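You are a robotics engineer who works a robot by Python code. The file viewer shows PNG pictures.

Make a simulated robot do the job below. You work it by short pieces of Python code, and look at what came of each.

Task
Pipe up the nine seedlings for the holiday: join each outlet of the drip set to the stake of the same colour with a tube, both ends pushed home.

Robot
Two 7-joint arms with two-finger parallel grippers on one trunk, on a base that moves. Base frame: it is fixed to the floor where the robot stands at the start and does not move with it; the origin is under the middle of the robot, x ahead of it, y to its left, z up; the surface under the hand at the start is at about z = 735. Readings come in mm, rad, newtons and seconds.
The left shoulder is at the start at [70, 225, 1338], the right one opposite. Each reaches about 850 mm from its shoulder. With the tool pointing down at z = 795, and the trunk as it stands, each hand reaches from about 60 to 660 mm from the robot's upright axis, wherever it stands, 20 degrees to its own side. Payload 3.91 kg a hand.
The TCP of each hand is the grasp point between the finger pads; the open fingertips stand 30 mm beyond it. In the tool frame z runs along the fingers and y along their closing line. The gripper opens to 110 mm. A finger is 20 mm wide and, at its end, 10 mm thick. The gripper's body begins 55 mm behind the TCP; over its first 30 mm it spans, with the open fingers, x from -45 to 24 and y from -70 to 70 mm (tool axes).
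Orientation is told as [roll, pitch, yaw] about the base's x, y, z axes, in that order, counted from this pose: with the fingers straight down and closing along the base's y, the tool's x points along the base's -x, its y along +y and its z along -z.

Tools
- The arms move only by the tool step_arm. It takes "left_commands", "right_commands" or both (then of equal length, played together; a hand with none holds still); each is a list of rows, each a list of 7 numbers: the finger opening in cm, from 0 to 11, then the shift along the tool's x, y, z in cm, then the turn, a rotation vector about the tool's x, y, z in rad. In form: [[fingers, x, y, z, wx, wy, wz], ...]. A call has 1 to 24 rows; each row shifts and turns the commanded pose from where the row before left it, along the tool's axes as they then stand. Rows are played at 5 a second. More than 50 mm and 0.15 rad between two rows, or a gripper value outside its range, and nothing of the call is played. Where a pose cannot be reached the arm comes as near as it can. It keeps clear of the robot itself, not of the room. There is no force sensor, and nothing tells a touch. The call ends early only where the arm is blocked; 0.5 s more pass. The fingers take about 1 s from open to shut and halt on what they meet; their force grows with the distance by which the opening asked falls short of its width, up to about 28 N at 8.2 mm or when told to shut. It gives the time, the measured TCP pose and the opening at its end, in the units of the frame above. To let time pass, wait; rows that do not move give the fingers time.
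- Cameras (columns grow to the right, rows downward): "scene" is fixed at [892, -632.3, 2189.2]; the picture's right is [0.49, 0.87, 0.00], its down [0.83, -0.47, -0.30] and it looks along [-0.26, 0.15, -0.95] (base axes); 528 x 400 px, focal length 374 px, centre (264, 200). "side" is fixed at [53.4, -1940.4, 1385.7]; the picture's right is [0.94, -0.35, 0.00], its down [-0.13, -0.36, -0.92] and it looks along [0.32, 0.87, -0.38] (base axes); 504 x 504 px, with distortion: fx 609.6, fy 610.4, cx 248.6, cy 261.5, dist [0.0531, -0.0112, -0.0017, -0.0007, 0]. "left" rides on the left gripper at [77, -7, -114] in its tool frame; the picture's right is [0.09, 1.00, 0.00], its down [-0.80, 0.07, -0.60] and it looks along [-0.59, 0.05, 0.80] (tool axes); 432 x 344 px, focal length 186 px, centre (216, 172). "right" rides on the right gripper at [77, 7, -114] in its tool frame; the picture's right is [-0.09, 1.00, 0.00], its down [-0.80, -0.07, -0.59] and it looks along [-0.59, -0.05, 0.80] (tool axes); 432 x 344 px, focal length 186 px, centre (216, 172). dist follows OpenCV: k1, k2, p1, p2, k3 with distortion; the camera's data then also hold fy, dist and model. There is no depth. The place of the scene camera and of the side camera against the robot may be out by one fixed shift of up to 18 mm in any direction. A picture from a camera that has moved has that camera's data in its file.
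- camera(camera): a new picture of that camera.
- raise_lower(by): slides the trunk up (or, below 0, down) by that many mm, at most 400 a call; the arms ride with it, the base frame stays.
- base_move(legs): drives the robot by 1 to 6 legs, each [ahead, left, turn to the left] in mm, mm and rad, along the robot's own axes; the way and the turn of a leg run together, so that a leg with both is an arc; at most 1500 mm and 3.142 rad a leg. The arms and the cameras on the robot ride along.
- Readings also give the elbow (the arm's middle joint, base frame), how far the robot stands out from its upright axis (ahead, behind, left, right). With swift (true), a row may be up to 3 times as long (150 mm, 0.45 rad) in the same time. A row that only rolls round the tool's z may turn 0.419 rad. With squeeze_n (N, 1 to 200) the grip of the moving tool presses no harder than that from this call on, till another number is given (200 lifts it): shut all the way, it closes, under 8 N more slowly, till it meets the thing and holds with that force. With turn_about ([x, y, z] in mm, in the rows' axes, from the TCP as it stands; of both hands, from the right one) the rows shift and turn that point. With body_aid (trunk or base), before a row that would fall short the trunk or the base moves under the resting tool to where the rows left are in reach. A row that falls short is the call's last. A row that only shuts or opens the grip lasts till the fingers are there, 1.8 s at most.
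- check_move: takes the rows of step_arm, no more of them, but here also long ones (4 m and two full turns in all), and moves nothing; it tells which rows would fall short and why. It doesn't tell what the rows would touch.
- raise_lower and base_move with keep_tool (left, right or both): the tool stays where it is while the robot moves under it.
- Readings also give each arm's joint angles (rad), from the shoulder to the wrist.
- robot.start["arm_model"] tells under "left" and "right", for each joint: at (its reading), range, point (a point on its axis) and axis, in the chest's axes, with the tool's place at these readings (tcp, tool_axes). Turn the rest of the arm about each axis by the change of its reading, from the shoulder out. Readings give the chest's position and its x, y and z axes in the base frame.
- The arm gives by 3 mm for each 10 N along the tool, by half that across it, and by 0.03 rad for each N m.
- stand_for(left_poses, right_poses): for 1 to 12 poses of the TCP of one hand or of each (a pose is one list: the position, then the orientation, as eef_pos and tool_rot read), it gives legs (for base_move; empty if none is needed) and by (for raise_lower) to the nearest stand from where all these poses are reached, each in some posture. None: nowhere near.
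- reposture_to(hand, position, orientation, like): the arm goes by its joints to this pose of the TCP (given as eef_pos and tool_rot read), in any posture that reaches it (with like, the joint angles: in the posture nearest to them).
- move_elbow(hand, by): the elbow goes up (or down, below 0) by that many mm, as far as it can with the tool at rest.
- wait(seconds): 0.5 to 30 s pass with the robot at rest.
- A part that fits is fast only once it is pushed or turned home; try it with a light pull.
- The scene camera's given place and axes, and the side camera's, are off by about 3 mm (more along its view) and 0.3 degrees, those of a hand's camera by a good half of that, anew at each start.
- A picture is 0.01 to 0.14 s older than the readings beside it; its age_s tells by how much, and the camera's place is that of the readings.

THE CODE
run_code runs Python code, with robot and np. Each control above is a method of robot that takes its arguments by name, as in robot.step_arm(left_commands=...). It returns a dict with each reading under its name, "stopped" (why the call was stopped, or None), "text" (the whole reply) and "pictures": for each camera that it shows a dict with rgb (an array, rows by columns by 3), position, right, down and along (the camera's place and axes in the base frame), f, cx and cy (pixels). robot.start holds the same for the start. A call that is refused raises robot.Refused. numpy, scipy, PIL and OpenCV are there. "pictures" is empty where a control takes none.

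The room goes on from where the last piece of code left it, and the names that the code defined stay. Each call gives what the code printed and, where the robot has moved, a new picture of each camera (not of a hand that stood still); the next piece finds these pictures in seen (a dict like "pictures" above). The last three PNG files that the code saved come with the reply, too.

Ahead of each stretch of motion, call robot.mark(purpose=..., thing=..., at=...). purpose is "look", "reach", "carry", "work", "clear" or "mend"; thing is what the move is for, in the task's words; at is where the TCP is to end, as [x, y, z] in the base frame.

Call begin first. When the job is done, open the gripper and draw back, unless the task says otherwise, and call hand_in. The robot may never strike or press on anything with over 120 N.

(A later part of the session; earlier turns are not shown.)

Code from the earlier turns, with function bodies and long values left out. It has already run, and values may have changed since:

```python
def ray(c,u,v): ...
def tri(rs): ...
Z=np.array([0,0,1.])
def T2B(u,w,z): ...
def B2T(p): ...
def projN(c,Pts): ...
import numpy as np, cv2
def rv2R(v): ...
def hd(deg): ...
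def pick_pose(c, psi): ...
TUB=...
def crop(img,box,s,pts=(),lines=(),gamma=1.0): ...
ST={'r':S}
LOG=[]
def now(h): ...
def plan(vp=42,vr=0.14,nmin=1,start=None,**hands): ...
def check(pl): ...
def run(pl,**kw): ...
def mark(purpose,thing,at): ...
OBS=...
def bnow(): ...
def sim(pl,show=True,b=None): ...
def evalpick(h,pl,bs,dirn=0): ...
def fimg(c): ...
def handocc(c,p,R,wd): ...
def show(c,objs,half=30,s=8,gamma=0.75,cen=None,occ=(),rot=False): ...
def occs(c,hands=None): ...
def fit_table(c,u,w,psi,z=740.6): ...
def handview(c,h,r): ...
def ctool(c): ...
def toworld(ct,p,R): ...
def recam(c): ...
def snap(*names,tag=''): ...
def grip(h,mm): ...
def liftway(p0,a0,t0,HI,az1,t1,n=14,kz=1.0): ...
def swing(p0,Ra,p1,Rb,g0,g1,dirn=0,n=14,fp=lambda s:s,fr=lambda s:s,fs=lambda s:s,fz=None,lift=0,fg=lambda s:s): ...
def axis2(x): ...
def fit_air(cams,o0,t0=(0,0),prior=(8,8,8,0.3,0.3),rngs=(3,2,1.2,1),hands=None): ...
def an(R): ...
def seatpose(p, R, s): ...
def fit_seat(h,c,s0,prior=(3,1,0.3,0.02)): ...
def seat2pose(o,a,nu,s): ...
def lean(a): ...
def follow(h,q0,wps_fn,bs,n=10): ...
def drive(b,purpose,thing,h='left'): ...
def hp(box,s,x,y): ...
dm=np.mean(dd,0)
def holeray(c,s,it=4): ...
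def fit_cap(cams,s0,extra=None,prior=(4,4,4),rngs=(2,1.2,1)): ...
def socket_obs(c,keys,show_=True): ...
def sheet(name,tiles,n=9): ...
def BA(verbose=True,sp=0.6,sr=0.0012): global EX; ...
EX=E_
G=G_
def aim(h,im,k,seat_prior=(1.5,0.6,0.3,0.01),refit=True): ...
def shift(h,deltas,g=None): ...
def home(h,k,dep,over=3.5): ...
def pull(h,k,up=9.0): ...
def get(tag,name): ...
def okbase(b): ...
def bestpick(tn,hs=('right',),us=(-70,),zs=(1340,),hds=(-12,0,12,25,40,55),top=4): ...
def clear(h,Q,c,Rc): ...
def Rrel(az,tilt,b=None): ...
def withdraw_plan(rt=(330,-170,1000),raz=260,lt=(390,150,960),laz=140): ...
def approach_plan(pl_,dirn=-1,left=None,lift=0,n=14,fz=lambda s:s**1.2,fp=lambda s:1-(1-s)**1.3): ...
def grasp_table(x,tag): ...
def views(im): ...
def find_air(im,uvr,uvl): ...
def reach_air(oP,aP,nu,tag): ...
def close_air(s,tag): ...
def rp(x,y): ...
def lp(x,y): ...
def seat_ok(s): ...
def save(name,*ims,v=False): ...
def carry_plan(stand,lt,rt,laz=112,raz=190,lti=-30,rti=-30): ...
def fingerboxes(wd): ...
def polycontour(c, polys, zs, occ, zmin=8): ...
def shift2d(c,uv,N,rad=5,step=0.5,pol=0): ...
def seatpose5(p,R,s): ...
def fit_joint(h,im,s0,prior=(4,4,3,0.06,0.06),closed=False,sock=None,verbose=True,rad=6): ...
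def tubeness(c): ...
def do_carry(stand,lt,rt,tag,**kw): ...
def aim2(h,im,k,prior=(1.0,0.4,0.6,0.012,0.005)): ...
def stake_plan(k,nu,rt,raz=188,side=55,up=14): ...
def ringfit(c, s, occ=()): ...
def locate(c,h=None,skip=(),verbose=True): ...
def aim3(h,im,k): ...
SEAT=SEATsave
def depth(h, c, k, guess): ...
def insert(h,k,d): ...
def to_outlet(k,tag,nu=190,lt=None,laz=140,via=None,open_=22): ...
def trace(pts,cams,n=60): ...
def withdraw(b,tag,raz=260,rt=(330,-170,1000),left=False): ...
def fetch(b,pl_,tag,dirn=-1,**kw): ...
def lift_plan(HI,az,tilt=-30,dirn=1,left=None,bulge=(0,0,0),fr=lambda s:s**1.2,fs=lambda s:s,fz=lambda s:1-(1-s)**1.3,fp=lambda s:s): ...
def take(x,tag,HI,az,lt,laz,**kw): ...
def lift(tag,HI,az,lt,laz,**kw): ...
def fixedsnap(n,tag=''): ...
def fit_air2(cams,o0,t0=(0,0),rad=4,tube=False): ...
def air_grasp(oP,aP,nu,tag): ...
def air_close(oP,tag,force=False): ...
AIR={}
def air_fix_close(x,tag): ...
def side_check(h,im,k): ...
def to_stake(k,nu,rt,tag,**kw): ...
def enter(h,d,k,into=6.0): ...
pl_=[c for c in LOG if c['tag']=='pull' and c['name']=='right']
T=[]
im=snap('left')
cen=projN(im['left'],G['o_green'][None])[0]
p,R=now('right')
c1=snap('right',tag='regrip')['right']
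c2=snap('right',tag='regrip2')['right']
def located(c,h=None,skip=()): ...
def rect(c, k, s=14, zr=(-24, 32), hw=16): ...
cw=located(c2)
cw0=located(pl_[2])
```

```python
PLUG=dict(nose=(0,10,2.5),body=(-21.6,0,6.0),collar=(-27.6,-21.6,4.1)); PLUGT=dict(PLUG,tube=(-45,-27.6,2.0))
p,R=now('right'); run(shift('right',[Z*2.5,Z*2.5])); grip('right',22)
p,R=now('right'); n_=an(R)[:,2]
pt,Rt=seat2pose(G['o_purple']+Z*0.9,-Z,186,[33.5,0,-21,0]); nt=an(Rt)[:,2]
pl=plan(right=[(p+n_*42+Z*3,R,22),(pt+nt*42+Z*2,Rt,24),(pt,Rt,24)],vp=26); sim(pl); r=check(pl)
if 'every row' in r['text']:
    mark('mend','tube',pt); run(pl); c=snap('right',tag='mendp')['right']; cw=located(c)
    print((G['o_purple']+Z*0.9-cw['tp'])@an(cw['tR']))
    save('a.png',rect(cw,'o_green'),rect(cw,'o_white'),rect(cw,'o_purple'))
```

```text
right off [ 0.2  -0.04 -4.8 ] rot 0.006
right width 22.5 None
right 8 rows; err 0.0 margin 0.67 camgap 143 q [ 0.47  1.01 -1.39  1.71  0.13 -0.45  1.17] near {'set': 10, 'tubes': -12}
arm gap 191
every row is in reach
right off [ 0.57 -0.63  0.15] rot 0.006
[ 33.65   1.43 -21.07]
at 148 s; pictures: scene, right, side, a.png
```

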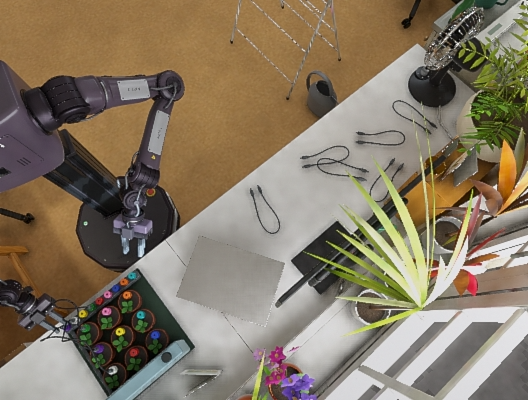

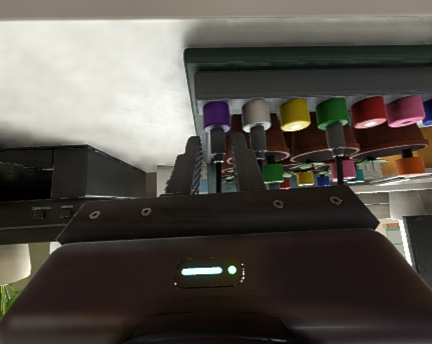

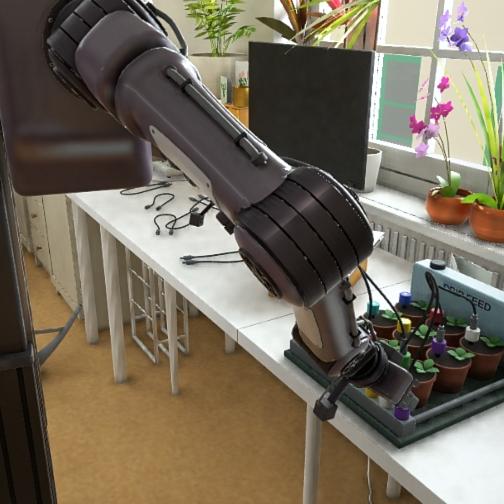

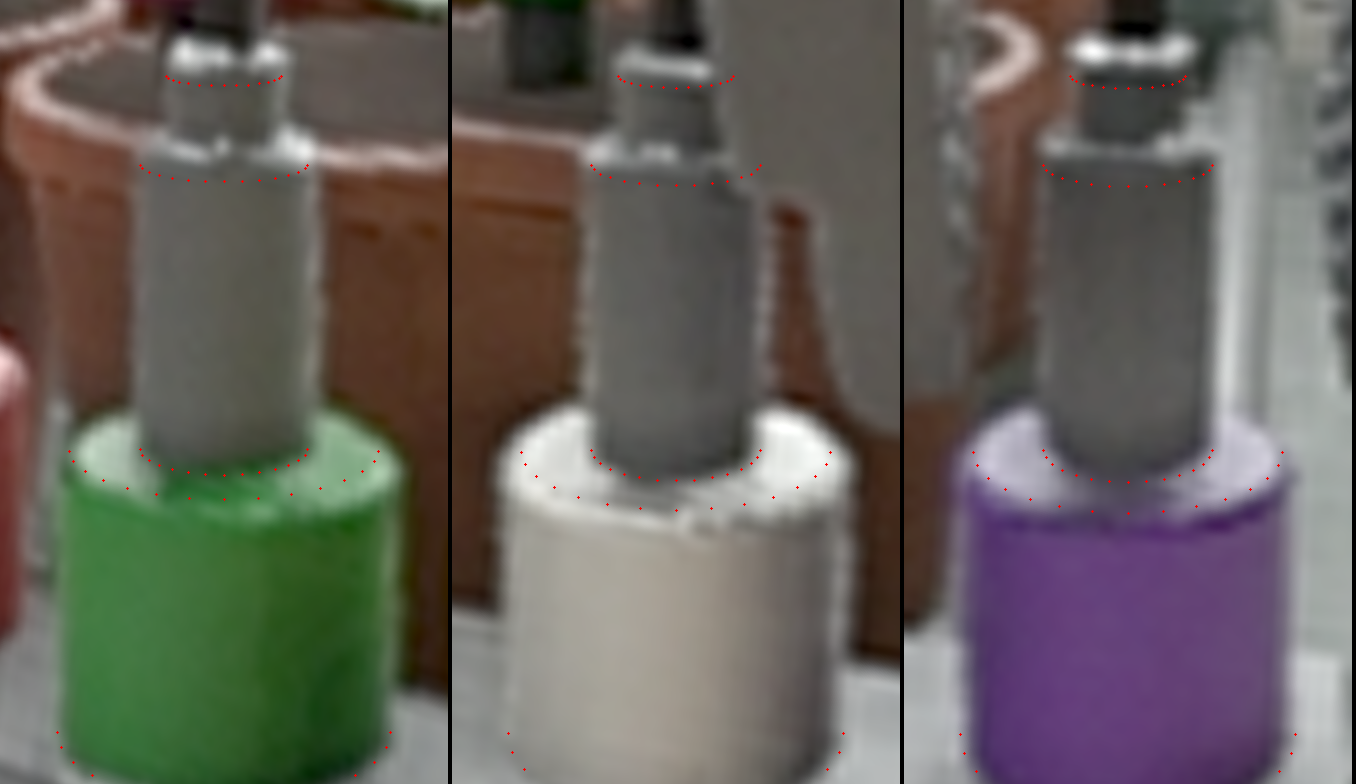

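```python
F=an(now('right')[1]); run(shift('right',[F[:,1]*1.2],g=18)); grip('right',0)
run(shift('right',[-Z*2,-Z*1.8,-Z*1.2,-Z*0.8])); c=snap('right',tag='mendp2')['right']; cw=located(c)
T=[rect(cw,'o_green'),rect(cw,'o_white'),rect(cw,'o_purple')]
run(shift('right',[Z*3,Z*2.5])); save('a.png',*T)
cw=located(get('hov3','left')); cw2=located([c for c in LOG if c['tag']=='pull' and c['name']=='left'][-1])
save('b.png',rect(cw2,'s_green'),rect(cw2,'s_purple'),rect(cw2,'s_white'))
x,i1=fit_table(get('hi3','left'),360,-474,165,z=741.8); x2,i2=fit_table(get('hi3','left'),355,-509,158,z=741.8); TUB['T8']=(tuple(x),tuple(x2)); save('c.png',i1,i2)
bestpick('T8',us=(-70,),hds=(12,25,40,55))
```

```text
right off [-0.31  0.82  0.7 ] rot 0.001
right width 11.7 None
right off [-0.32 -0.65  3.6 ] rot 0.015
right off [ 0.31  0.04 -5.3 ] rot 0.010
plug [ 362.64 -474.41  163.29] sd [0.34 0.18 0.69] (60, 0.19676734778710206) {np.str_('body'): -0.17, np.str_('nose'): -0.05, np.str_('collar'): -0.08}
plug [ 354.46 -508.12  157.47] sd [0.34 0.22 0.68] (58, 0.2408471191692273) {np.str_('body'): -0.2, np.str_('nose'): -0.03, np.str_('collar'): -0.1}
T8 0 right 1 [((-70, -720, 55, 1340), 0.29), ((-70, -650, 55, 1340), 0.16), ((-70, -790, 55, 1340), 0.16), ((-70, -650, 40, 1340), 0.15)] [ 1.05  0.52 -2.28  0.73 -0.24  1.03 -2.71]
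T8 0 right -1 [((-70, -230, 40, 1340), 0.39), ((-70, -370, 55, 1340), 0.37), ((-70, -300, 40, 1340), 0.37), ((-70, -440, 55, 1340), 0.37)] [ 0.73  0.97 -2.05  0.71 -0.96  1.03  2.28]
T8 1 right 1 [((-70, -790, 55, 1340), 0.37), ((-70, -720, 55, 1340), 0.27), ((-70, -720, 40, 1340), 0.23), ((-70, -650, 40, 1340), 0.21)] [ 1.03  0.48 -2.2   0.71 -0.24  0.97 -2.62]
T8 1 right -1 [((-70, -300, 40, 1340), 0.39), ((-70, -230, 40, 1340), 0.37), ((-70, -370, 40, 1340), 0.37), ((-70, -440, 40, 1340), 0.35)] [ 0.68  1.04 -1.86  0.84 -0.97  0.92  2.39]
at 151 s; pictures: scene, right, side, a.png, b.png, c.png
```

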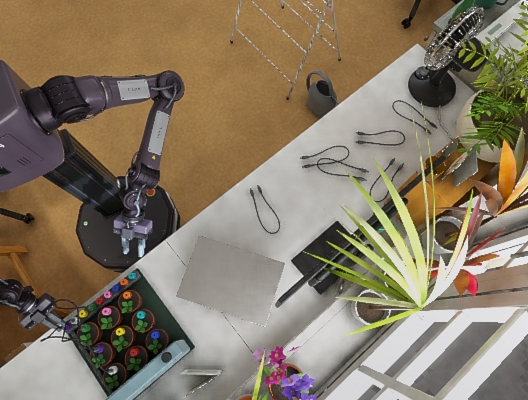

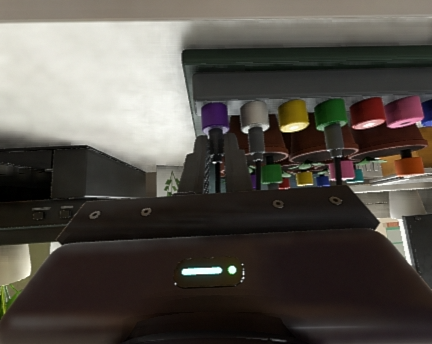

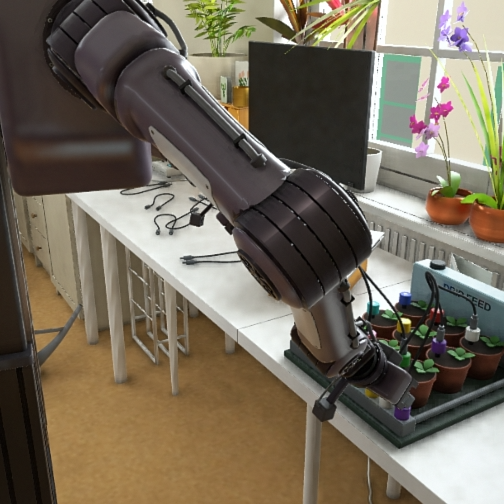

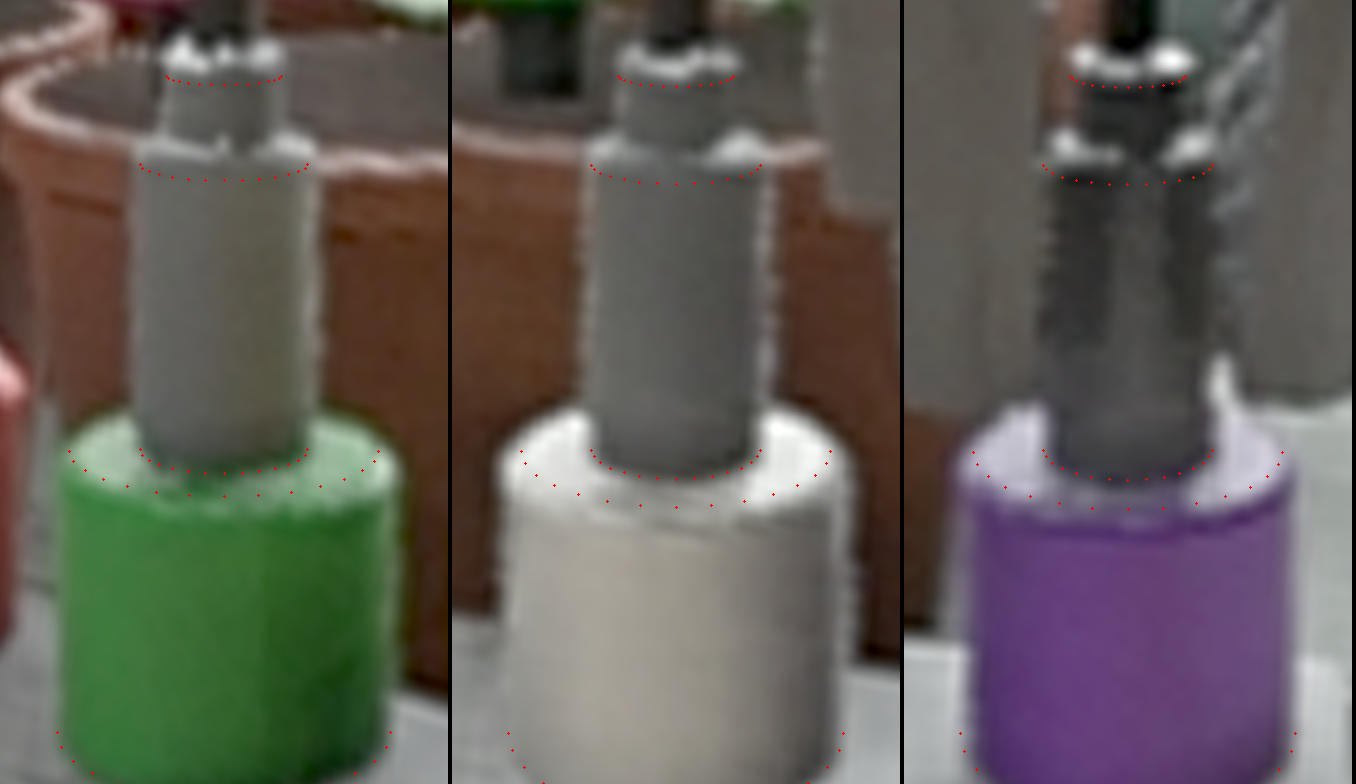

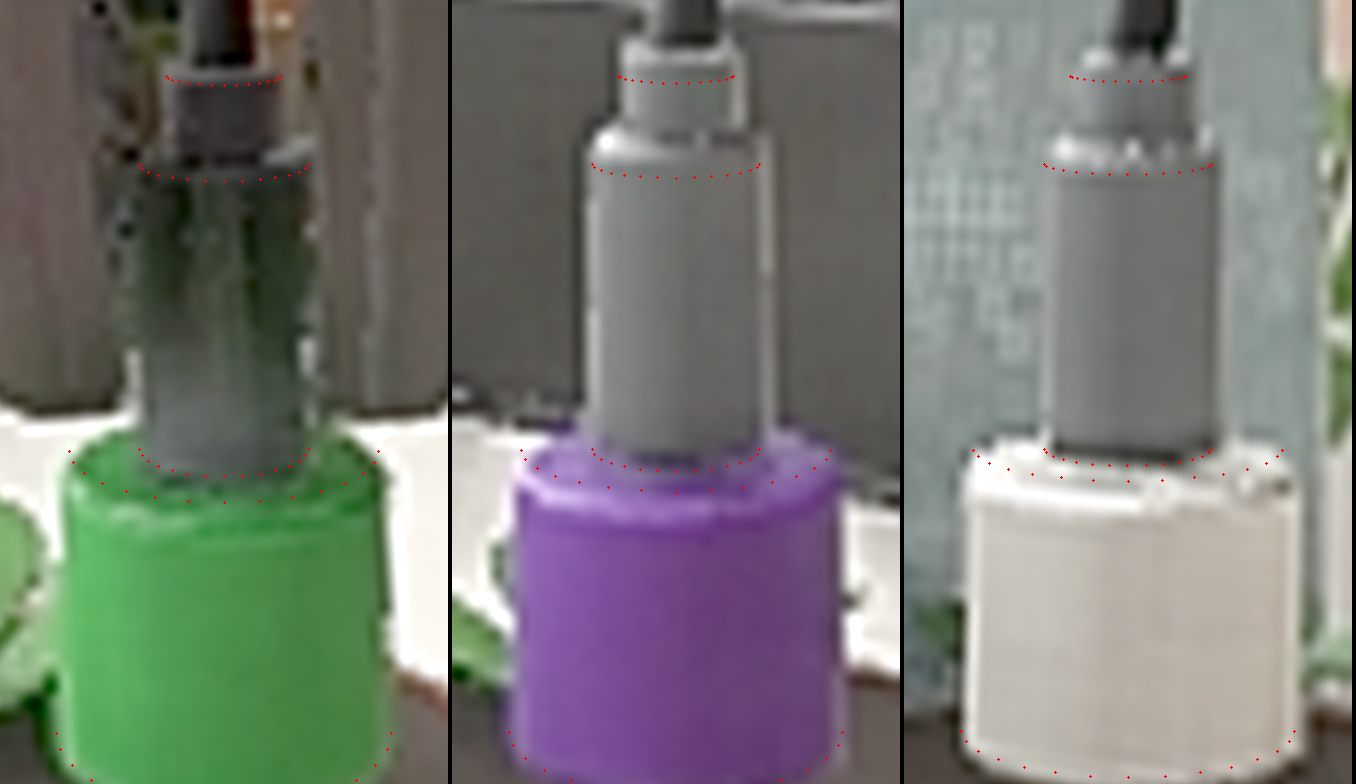

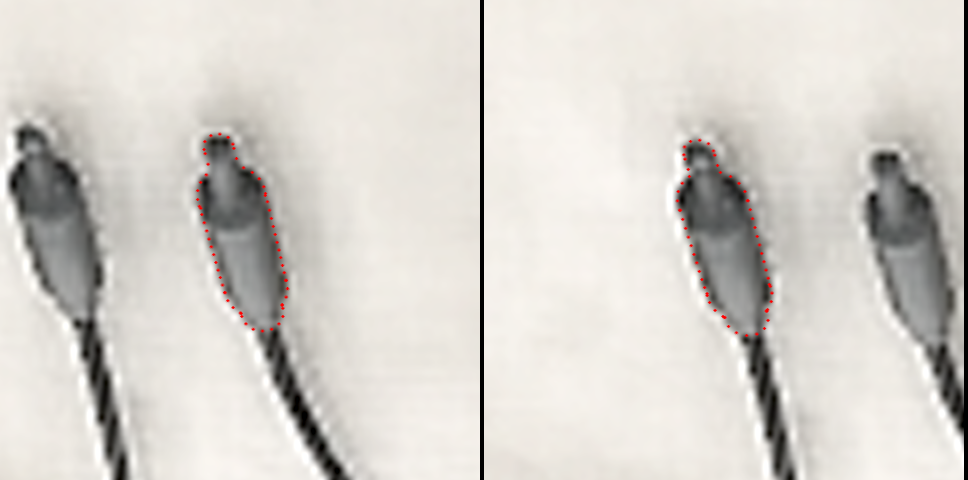

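```python
A_SH=32.8
def grasp_table(x,tag,op=28):
    pk,Rk=pick_pose(T2B(x[0],x[1],741.5),x[2]); pl=plan(right=[(pk+Z*10,Rk,op),(pk,Rk,op)],vp=14)
    mark('reach','tube',pk); run(pl)
    c=snap('right',tag='down'+tag)['right']; x,i1=fit_table(c,*x,z=741.8); p,R=now('right'); a=hd(x[2])
    s=(T2B(x[0],x[1],741.8)+a*10.15-p)@an(R); print('seat',s,'tcp z',p[2]); AIR['s']=s
    if not(31.3<s[0]<35 and abs(s[1])<3.5 and abs(s[2]+23)<1.6): print('NOT CLOSING'); return False,i1
    return close_table(s,tag,i1)
def close_table(s,tag,i1=None):
    grip('right',0); c=snap('right',tag='grip'+tag)['right']
    SEAT['right'],i2=fit_seat('right',c,[s[0],0,np.clip(s[2],-23.4,-22.8),0.0])
    return 10.5<ST['r']['right_gripper_width']<12.8,(i2 if i1 is None else np.hstack([i1[:400,:400],i2]))
OBS['tubes']=((315,600),(-1370,-1205),(735,1025))
B8=np.array([-80,-780,55,bnow()[3]]); print(evalpick('right',TUB['T8'][1],[B8],1))
im=withdraw(B8,'3',rt=(310,-195,1015),raz=265)
```

```text
(array([[ 1.03,  0.51, -2.21,  0.7 , -0.23,  0.99, -2.64]]), array([0.36]), array([76.93]))
right width 22.3 None
right 12 rows; err 0.0 margin 0.12 camgap 151 q [ 0.69  1.59 -1.18  2.3  -0.72  0.22  0.72] near {'set': 16, 'tubes': 1}
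arm gap 273
every row is in reach
left {}
right {'tubes': 12}
leg [121.29 243.07   1.17] u range -89.0 -52.0 end [ -80.  -780.    55.  1337.6]
right off [-0.06 -1.93  2.3 ] rot 0.007
at 156 s; pictures: scene, right, side, a.png, b.png
```

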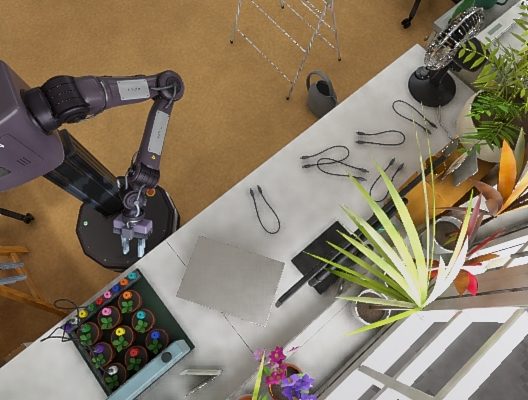

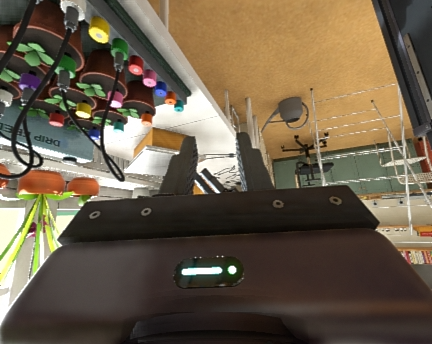

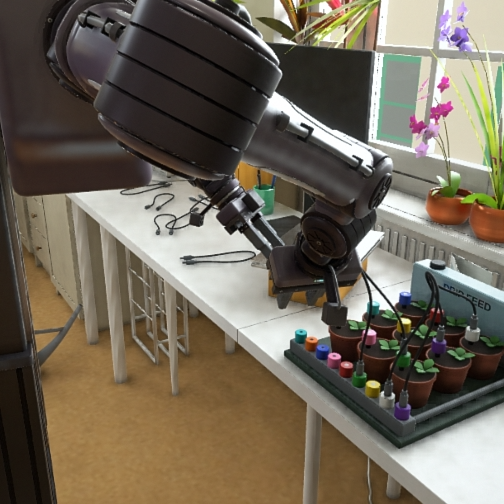

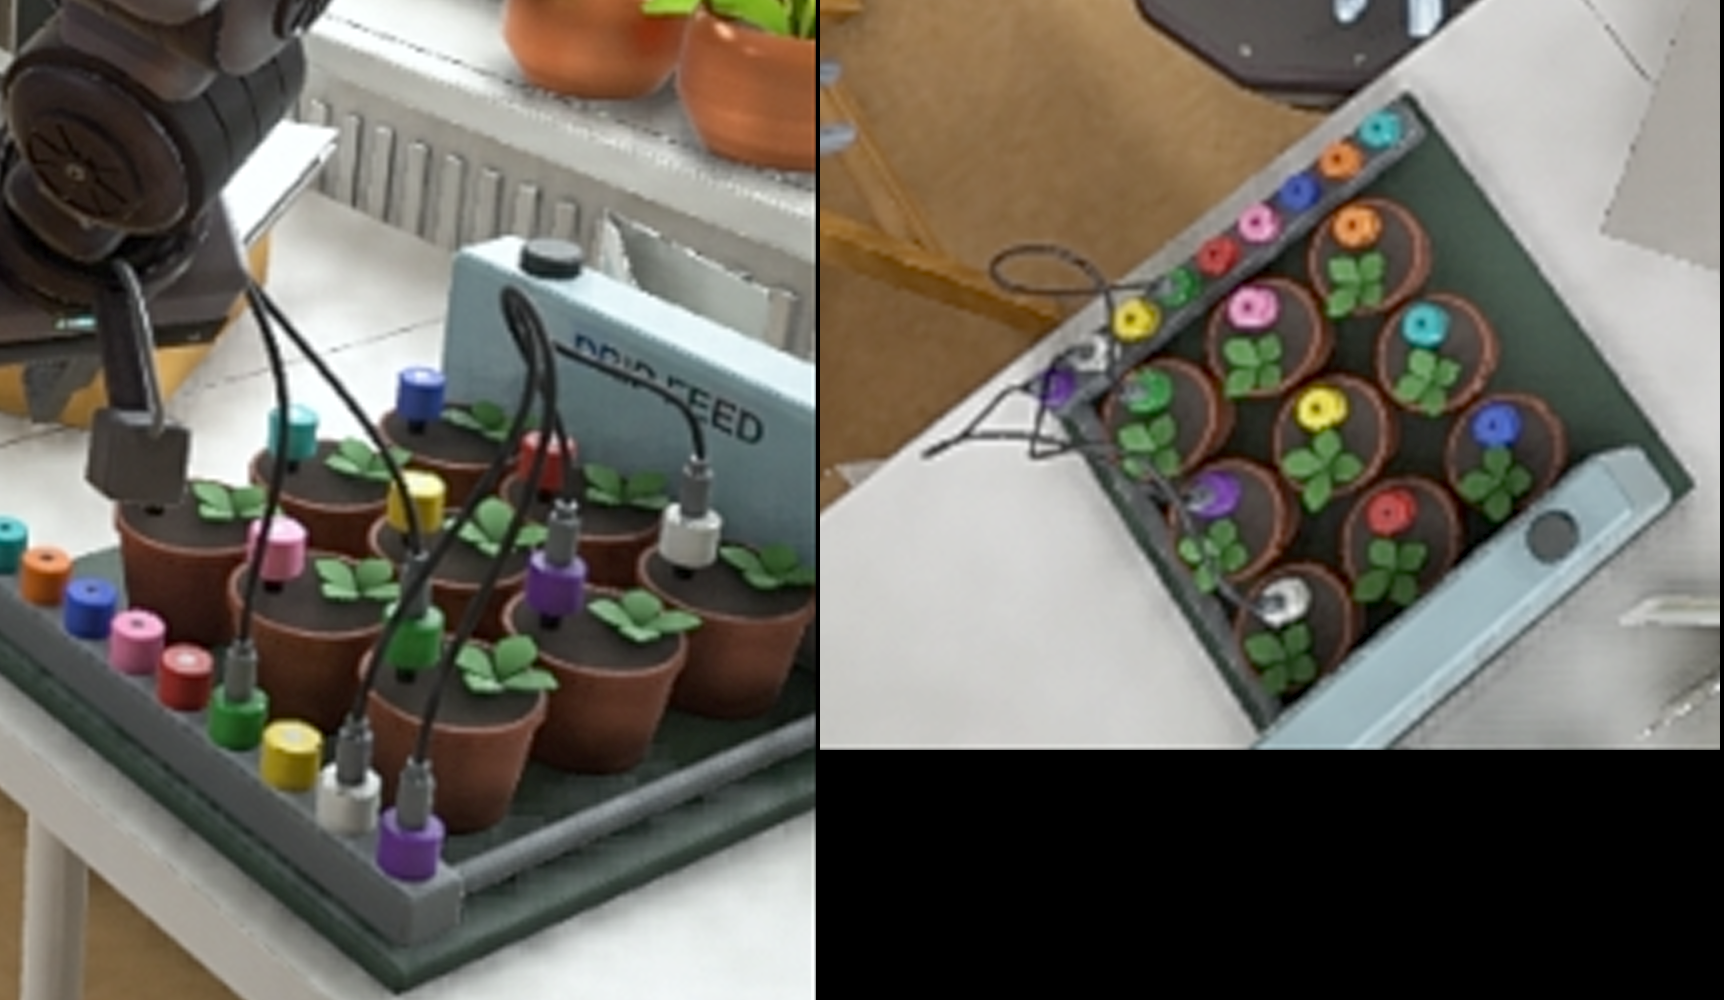

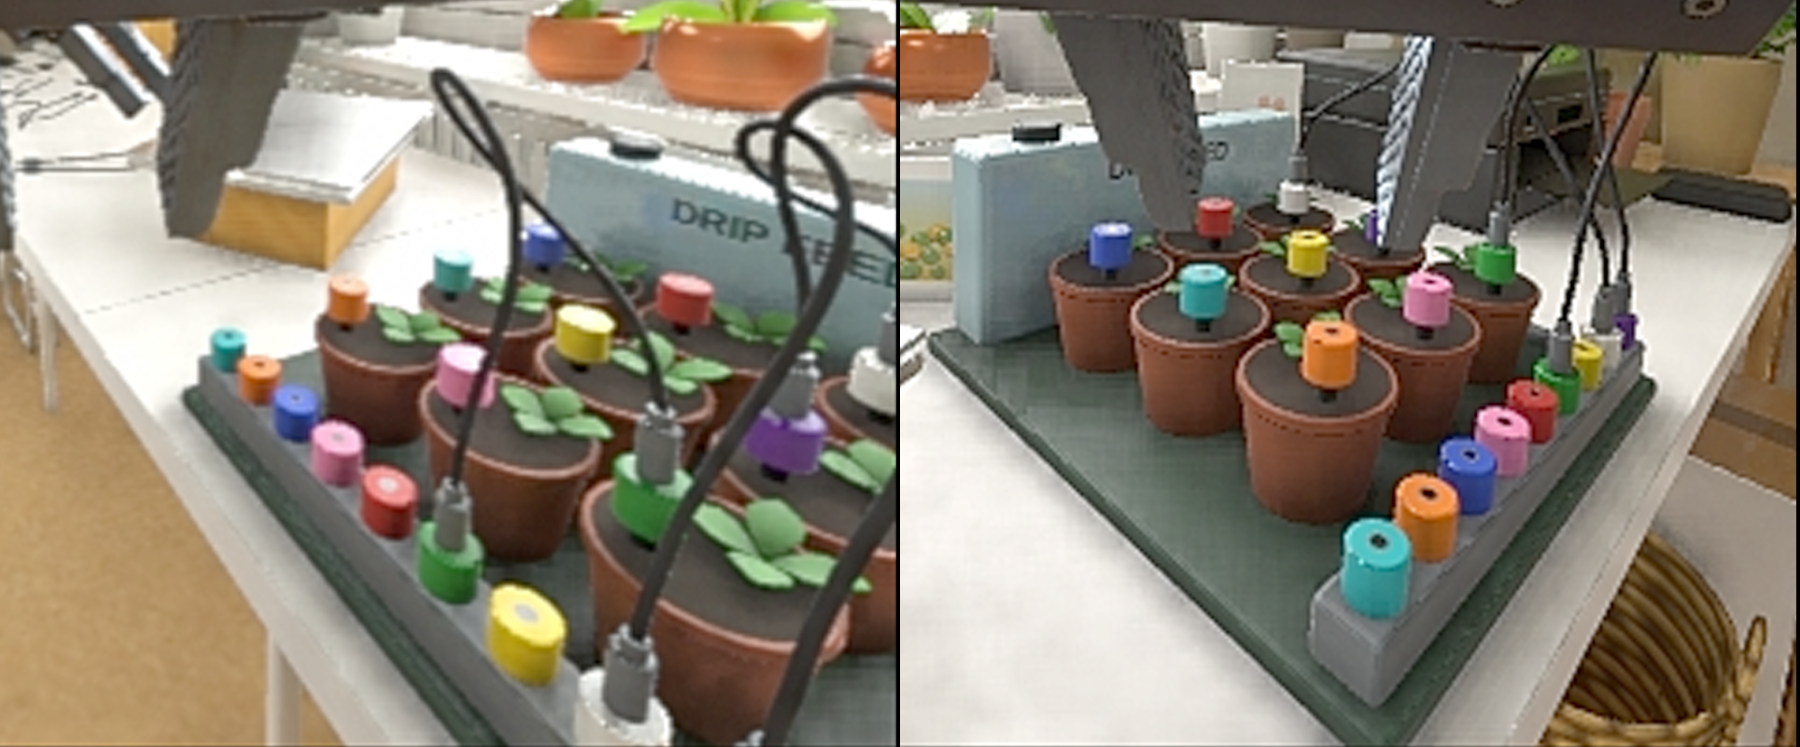

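```python
cs=get('out3','scene'); cs['position']=cs['raw']+dm
print('green apex',B2T(tri([ray(cs,57,301),ray(im['right'],130,182)])[0]),'cross',B2T(tri([ray(cs,77.6,308),ray(im['right'],112,155)])[0]))
x=fetch(B8,TUB['T8'][1],'4',fz=lambda s:s**1.6)
```

```text
green apex [  313.58 -1234.25  1004.14] cross [  359.85 -1218.56   954.44]
None
left [  38.74 -377.    960.  ] az,tilt [-166.33  -44.81] w 41.7 q [-0.32  1.01 -0.34  2.24 -0.46 -0.5   0.86] elb [-434.01 -464.19 1176.9 ]
right [ 270.3  -648.93 1015.1 ] az,tilt [-41.45 -40.34] w 32.3 q [ 0.95  1.61 -1.45  2.31 -0.72  0.22  0.71] elb [  399.68 -1025.88  1335.5 ]
base [ -71.94 -778.24] 53.6 chest [ -69.13 -777.85 1337.9 ] t 158.9
right 25 rows; err 0.0 margin 0.23 camgap 119 q [ 1.15  0.56 -2.23  0.87 -0.28  0.93 -2.63] near {'table': 72, 'laptop': 88}
arm gap 291
every row is in reach
right off [ 0.61 -0.18  1.3 ] rot 0.003
plug [ 355.36 -509.95  157.5 ] sd [0.14 0.09 0.4 ] (106, 0.28206351443667443) {np.str_('body'): -0.15, np.str_('nose'): -0.06, np.str_('collar'): -0.15}
at 165 s; pictures: scene, right, left, side, a.png
```

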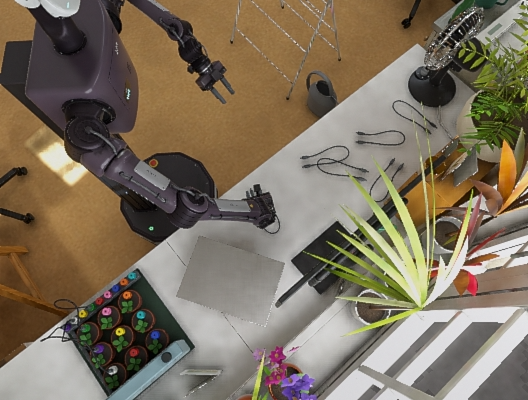

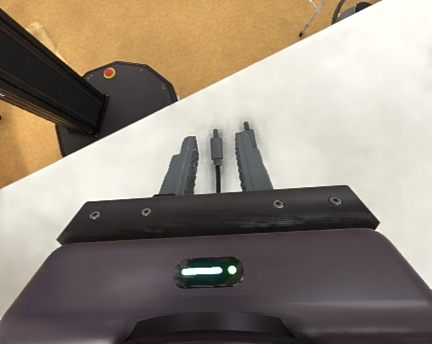

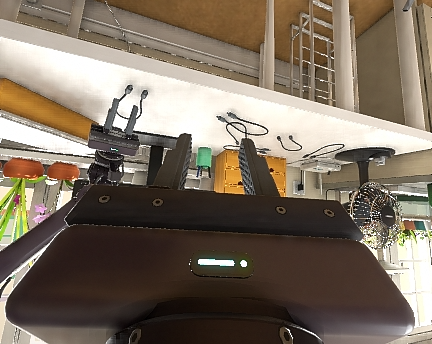

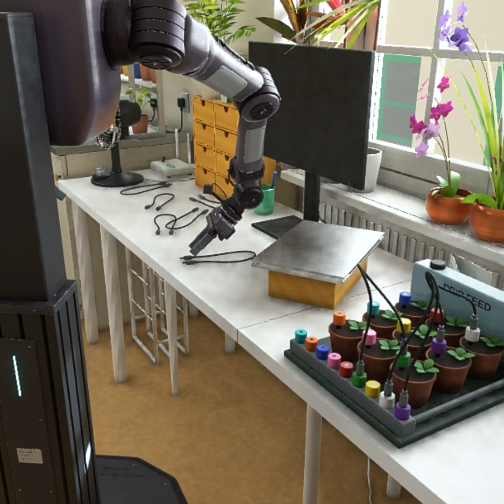

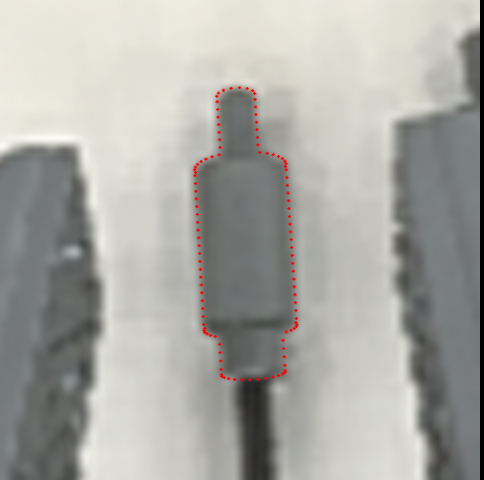

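```python
im=take(x,'4',(410,-530,1120),-72,(190,-415,935),192)
```

```text
right off [0.48 0.53 0.1 ] rot 0.009
plug [ 356.16 -509.83  157.32] sd [0.11 0.07 0.33] (127, 0.28280668097451384) {np.str_('body'): -0.07, np.str_('nose'): -0.07, np.str_('collar'): 0.11}
seat [ 32.44  -0.26 -22.53] tcp z 764.6
right width 11.5 None
right seat a,y,n [ 32.44   0.52 -22.79] lean 0.1 sd [0.2  0.11 0.3 ] (43, 0.239246274716963)
right 29 rows; err 0.0 margin 0.21 camgap 117 q [ 1.75  1.29 -1.73  2.   -1.04  0.16  1.38] near {'table': 65, 'laptop': 88}
left 29 rows; err 0.0 margin 0.28 camgap 140 q [ 0.44  0.7  -1.11  1.93 -0.33 -0.71  0.97] near {}
arm gap 238
every row is in reach
right off [ 0.29 -2.02 -1.4 ] rot 0.008
left off [1.27 0.02 0.4 ] rot 0.005
left [ 191.34 -415.19  935.4 ] az,tilt [-167.78  -44.98] w 41.7 q [ 0.08  0.5  -0.7   1.95 -0.41 -0.8   0.62] elb [-297.29 -482.14 1067.1 ]
right [ 410.29 -532.02 1118.6 ] az,tilt [-72.23 -30.37] w 11.5 q [ 1.32  1.3  -1.24  2.   -1.17  0.11  1.34] elb [ 436.73 -947.93 1316.  ]
base [ -71.93 -778.14] 53.6 chest [ -68.52 -776.23 1336.1 ] t 176.2
at 177 s; pictures: scene, right, left, side, a.png, b.png
```

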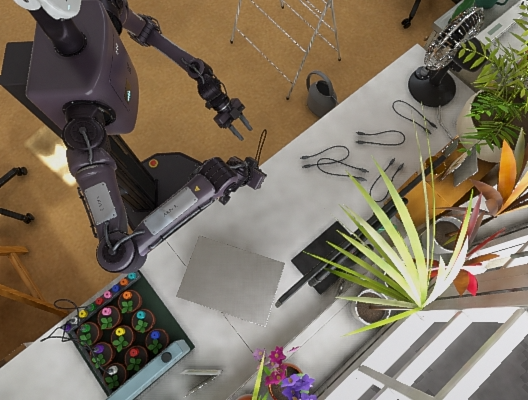

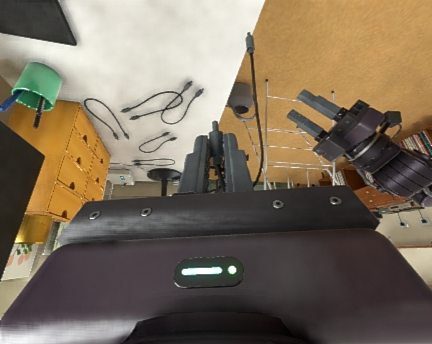

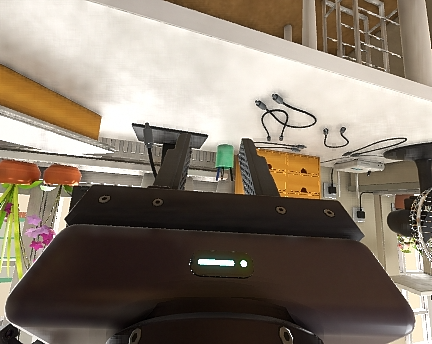

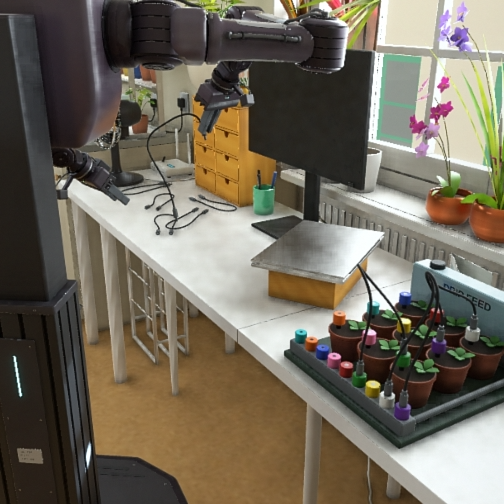

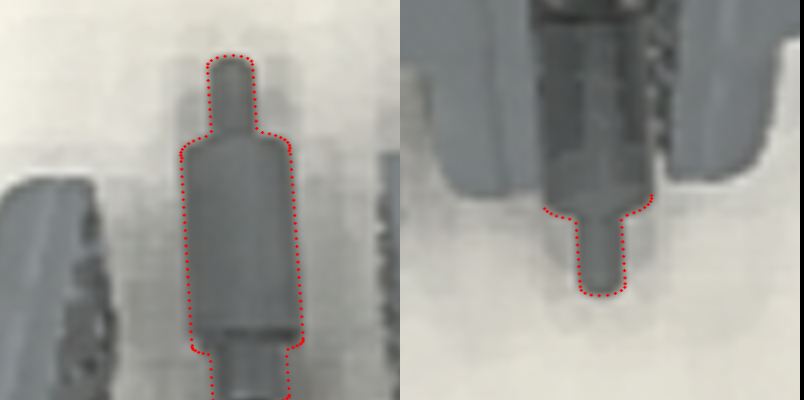

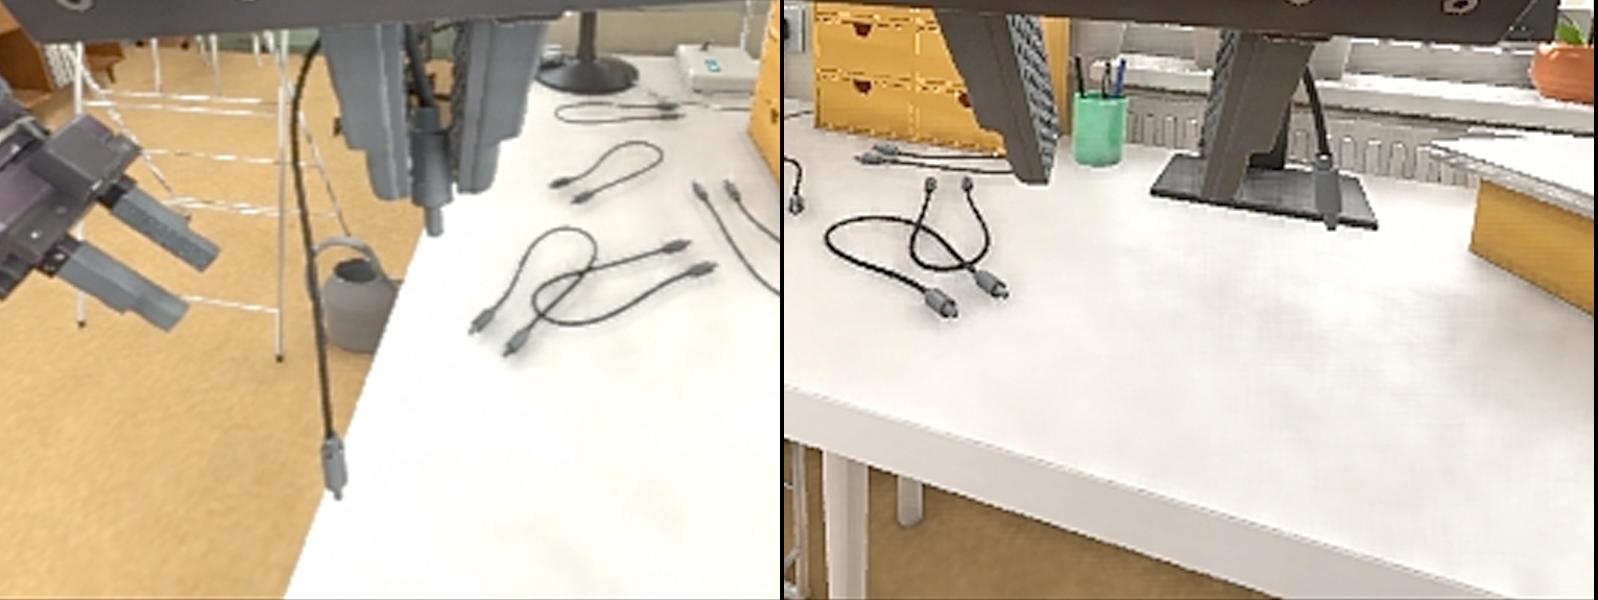

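```python
import inspect
im=snap('right','left',tag='hi4')
o0=tri([ray(im['right'],*rp(335,485)),ray(im['left'],*lp(1330,208))])
print(o0, B2T(o0[0]))
```

```text
up (img, box, s, name)
ray (c, u, v)
onz (c, u, v, z)
proj (c, p)
tri (rs)
T2B (u, w, z)
B2T (p)
projN (c, Pts)
topview (c, ur, wr, z, s=1.0, grid=50, name=None)
t2 (a, b)
rpy2R (r)
R2rpy (R)
rv2R (v)
R2rv (R)
Rz (a)
Arm (m)
chain (h)
bfk (h, Q)
bik (h, p, R, Q, it=60, null=0.03)
marg (Q)
R_an (a, n, th=0.7853981633974483)
hd (deg)
pick_pose (c, psi)
ins_pose (s, nu)
tochest (p, R, b)
R_at (az, tilt)
carry (h)
evalpick (h, pl, bs, dirn=0)
pose (r, h)
crop (img, box, s, pts=(), lines=(), gamma=1.0)
save (name, *ims, v=False)
fingerlines (c, wd)
camshift (c, d, w=(0, 0, 0))
fix (c, h, r)
tubemap (c, ur, wr, z, s=2)
keep (r, tag='')
now (h)
snap (*names, tag='')
azt (R)
dense (wps, round_=True, n=40)
plen (D, vp, vr)
sample (D, L, n, ease=True)
torows (p, R, seq)
plan (vp=42, vr=0.14, nmin=1, start=None, **hands)
chest ()
sim (pl, show=True, b=None)
check (pl)
status ()
run (pl, **kw)
arc (p0, az0, t0, p1, az1, t1, g0, g1, n=6, lift=0)
mark (purpose, thing, at)
way (p0, az0, t0, p1, az1, t1, g0, g1, fp=<function <lambda> at 0x7f231d525260>, fa=<function <lambda> at 0x7f231d525440>, ft=<function <lambda> at 0x7f231d5254e0>, n=10, lift=0)
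ck (h, rows)
segd (p, a, b)
camgap (h, Q)
spheres (h, Q)
clear (h, Q, c, Rc)
armgap (Ql, Qr)
bframe (b)
bnow ()
RB (x, y, z, b=None)
asnow (p, R, b)
leg (b, frm=None)
legpath (l, frm=None, n=12)
simleg (l, qs=None)
basis (a)
hull (c, pts)
cylpts (o, a, s0, s1, r, n=32)
contour (c, o, a, cyls, occ=(), skip=())
fimg (c)
profile (c, uv, nn, ts)
edges (c, uv, nn, rng, pol=0)
boxpts (x, y, z)
handocc (c, p, R, wd)
fitobj (views, par, x0, cyls, prior=None, rngs=(3, 2, 1.2, 1.0), skip=(), pol=0, minc=8, out=None)
show (c, objs, half=30, s=8, gamma=0.75, cen=None, occ=(), rot=False)
occs (c, hands=None)
fit_table (c, u, w, psi, z=740.6)
handview (c, h, r)
ctool (c)
toworld (ct, p, R)
recam (c)
grip (h, mm)
liftway (p0, a0, t0, HI, az1, t1, n=14, kz=1.0)
swing (p0, Ra, p1, Rb, g0, g1, dirn=0, n=14, fp=<function <lambda> at 0x7f231d557740>, fr=<function <lambda> at 0x7f231d557880>, fs=<function <lambda> at 0x7f231d5576a0>, fz=None, lift=0, fg=<function <lambda> at 0x7f231d557600>)
axis2 (x)
fit_air (cams, o0, t0=(0, 0), prior=(8, 8, 8, 0.3, 0.3), rngs=(3, 2, 1.2, 1), hands=None)
an (R)
seatpose (p, R, s)
fit_seat (h, c, s0, prior=(3, 1, 0.3, 0.02))
seat2pose (o, a, nu, s)
lean (a)
follow (h, q0, wps_fn, bs, n=10)
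drive (b, purpose, thing, h='left')
hp (box, s, x, y)
holeray (c, s, it=4)
fit_cap (cams, s0, extra=None, prior=(4, 4, 4), rngs=(2, 1.2, 1))
socket_obs (c, keys, show_=True)
sheet (name, tiles, n=9)
BA (verbose=True, sp=0.6, sr=0.0012)
aim (h, im, k, seat_prior=(1.5, 0.6, 0.3, 0.01), refit=True)
shift (h, deltas, g=None)
depth (h, c, k, guess)
enter (h, d, k, into=6.0)
home (h, k, dep, over=3.5)
pull (h, k, up=9.0)
get (tag, name)
okbase (b)
bestpick (tn, hs=('right',), us=(-70,), zs=(1340,), hds=(-12, 0, 12, 25, 40, 55), top=4)
Rrel (az, tilt, b=None)
withdraw_plan (rt=(330, -170, 1000), raz=260, lt=(390, 150, 960), laz=140)
approach_plan (pl_, dirn=-1, left=None, lift=0, n=14, fz=<function <lambda> at 0x7f231d29c720>, fp=<function <lambda> at 0x7f231d29e480>)
grasp_table (x, tag, op=28)
lift_plan (HI, az, tilt=-30, dirn=1, left=None, bulge=(0, 0, 0), fr=<function <lambda> at 0x7f231d27cc20>, fs=<function <lambda> at 0x7f231d556fc0>, fz=<function <lambda> at 0x7f231d556f20>, fp=<function <lambda> at 0x7f231d557ec0>)
views (im)
find_air (im, uvr, uvl)
reach_air (oP, aP, nu, tag)
close_air (s, tag)
rp (x, y)
lp (x, y)
seat_ok (s)
carry_plan (stand, lt, rt, laz=112, raz=190, lti=-30, rti=-30)
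fingerboxes (wd)
polycontour (c, polys, zs, occ, zmin=8)
shift2d (c, uv, N, rad=5, step=0.5, pol=0)
seatpose5 (p, R, s)
fit_joint (h, im, s0, prior=(4, 4, 3, 0.06, 0.06), closed=False, sock=None, verbose=True, rad=6)
tubeness (c)
do_carry (stand, lt, rt, tag, **kw)
aim2 (h, im, k, prior=(1.0, 0.4, 0.6, 0.012, 0.005))
stake_plan (k, nu, rt, raz=188, side=55, up=14)
to_stake (k, nu, rt, tag, **kw)
ringfit (c, s, occ=())
locate (c, h=None, skip=(), verbose=True)
aim3 (h, im, k)
insert (h, k, d)
to_outlet (k, tag, nu=190, lt=None, laz=140, via=None, open_=22)
trace (pts, cams, n=60)
withdraw (b, tag, raz=260, rt=(330, -170, 1000), left=False)
fetch (b, pl_, tag, dirn=-1, **kw)
take (x, tag, HI, az, lt, laz, **kw)
lift (tag, HI, az, lt, laz, **kw)
fixedsnap (n, tag='')
fit_air2 (cams, o0, t0=(0, 0), rad=4, tube=False)
air_close (oP, tag, force=False)
air_fix_close (x, tag)
side_check (h, im, k)
located (c, h=None, skip=())
rect (c, k, s=14, zr=(-24, 32), hw=16)
close_table (s, tag, i1=None)
(array([ 416.77, -413.43,  867.6 ]), [np.float64(0.7047573934775683), np.float64(0.7047573934776218)]) [ 334.32 -482.56  867.6 ]
at 177 s; pictures: none, as the robot has not moved
```

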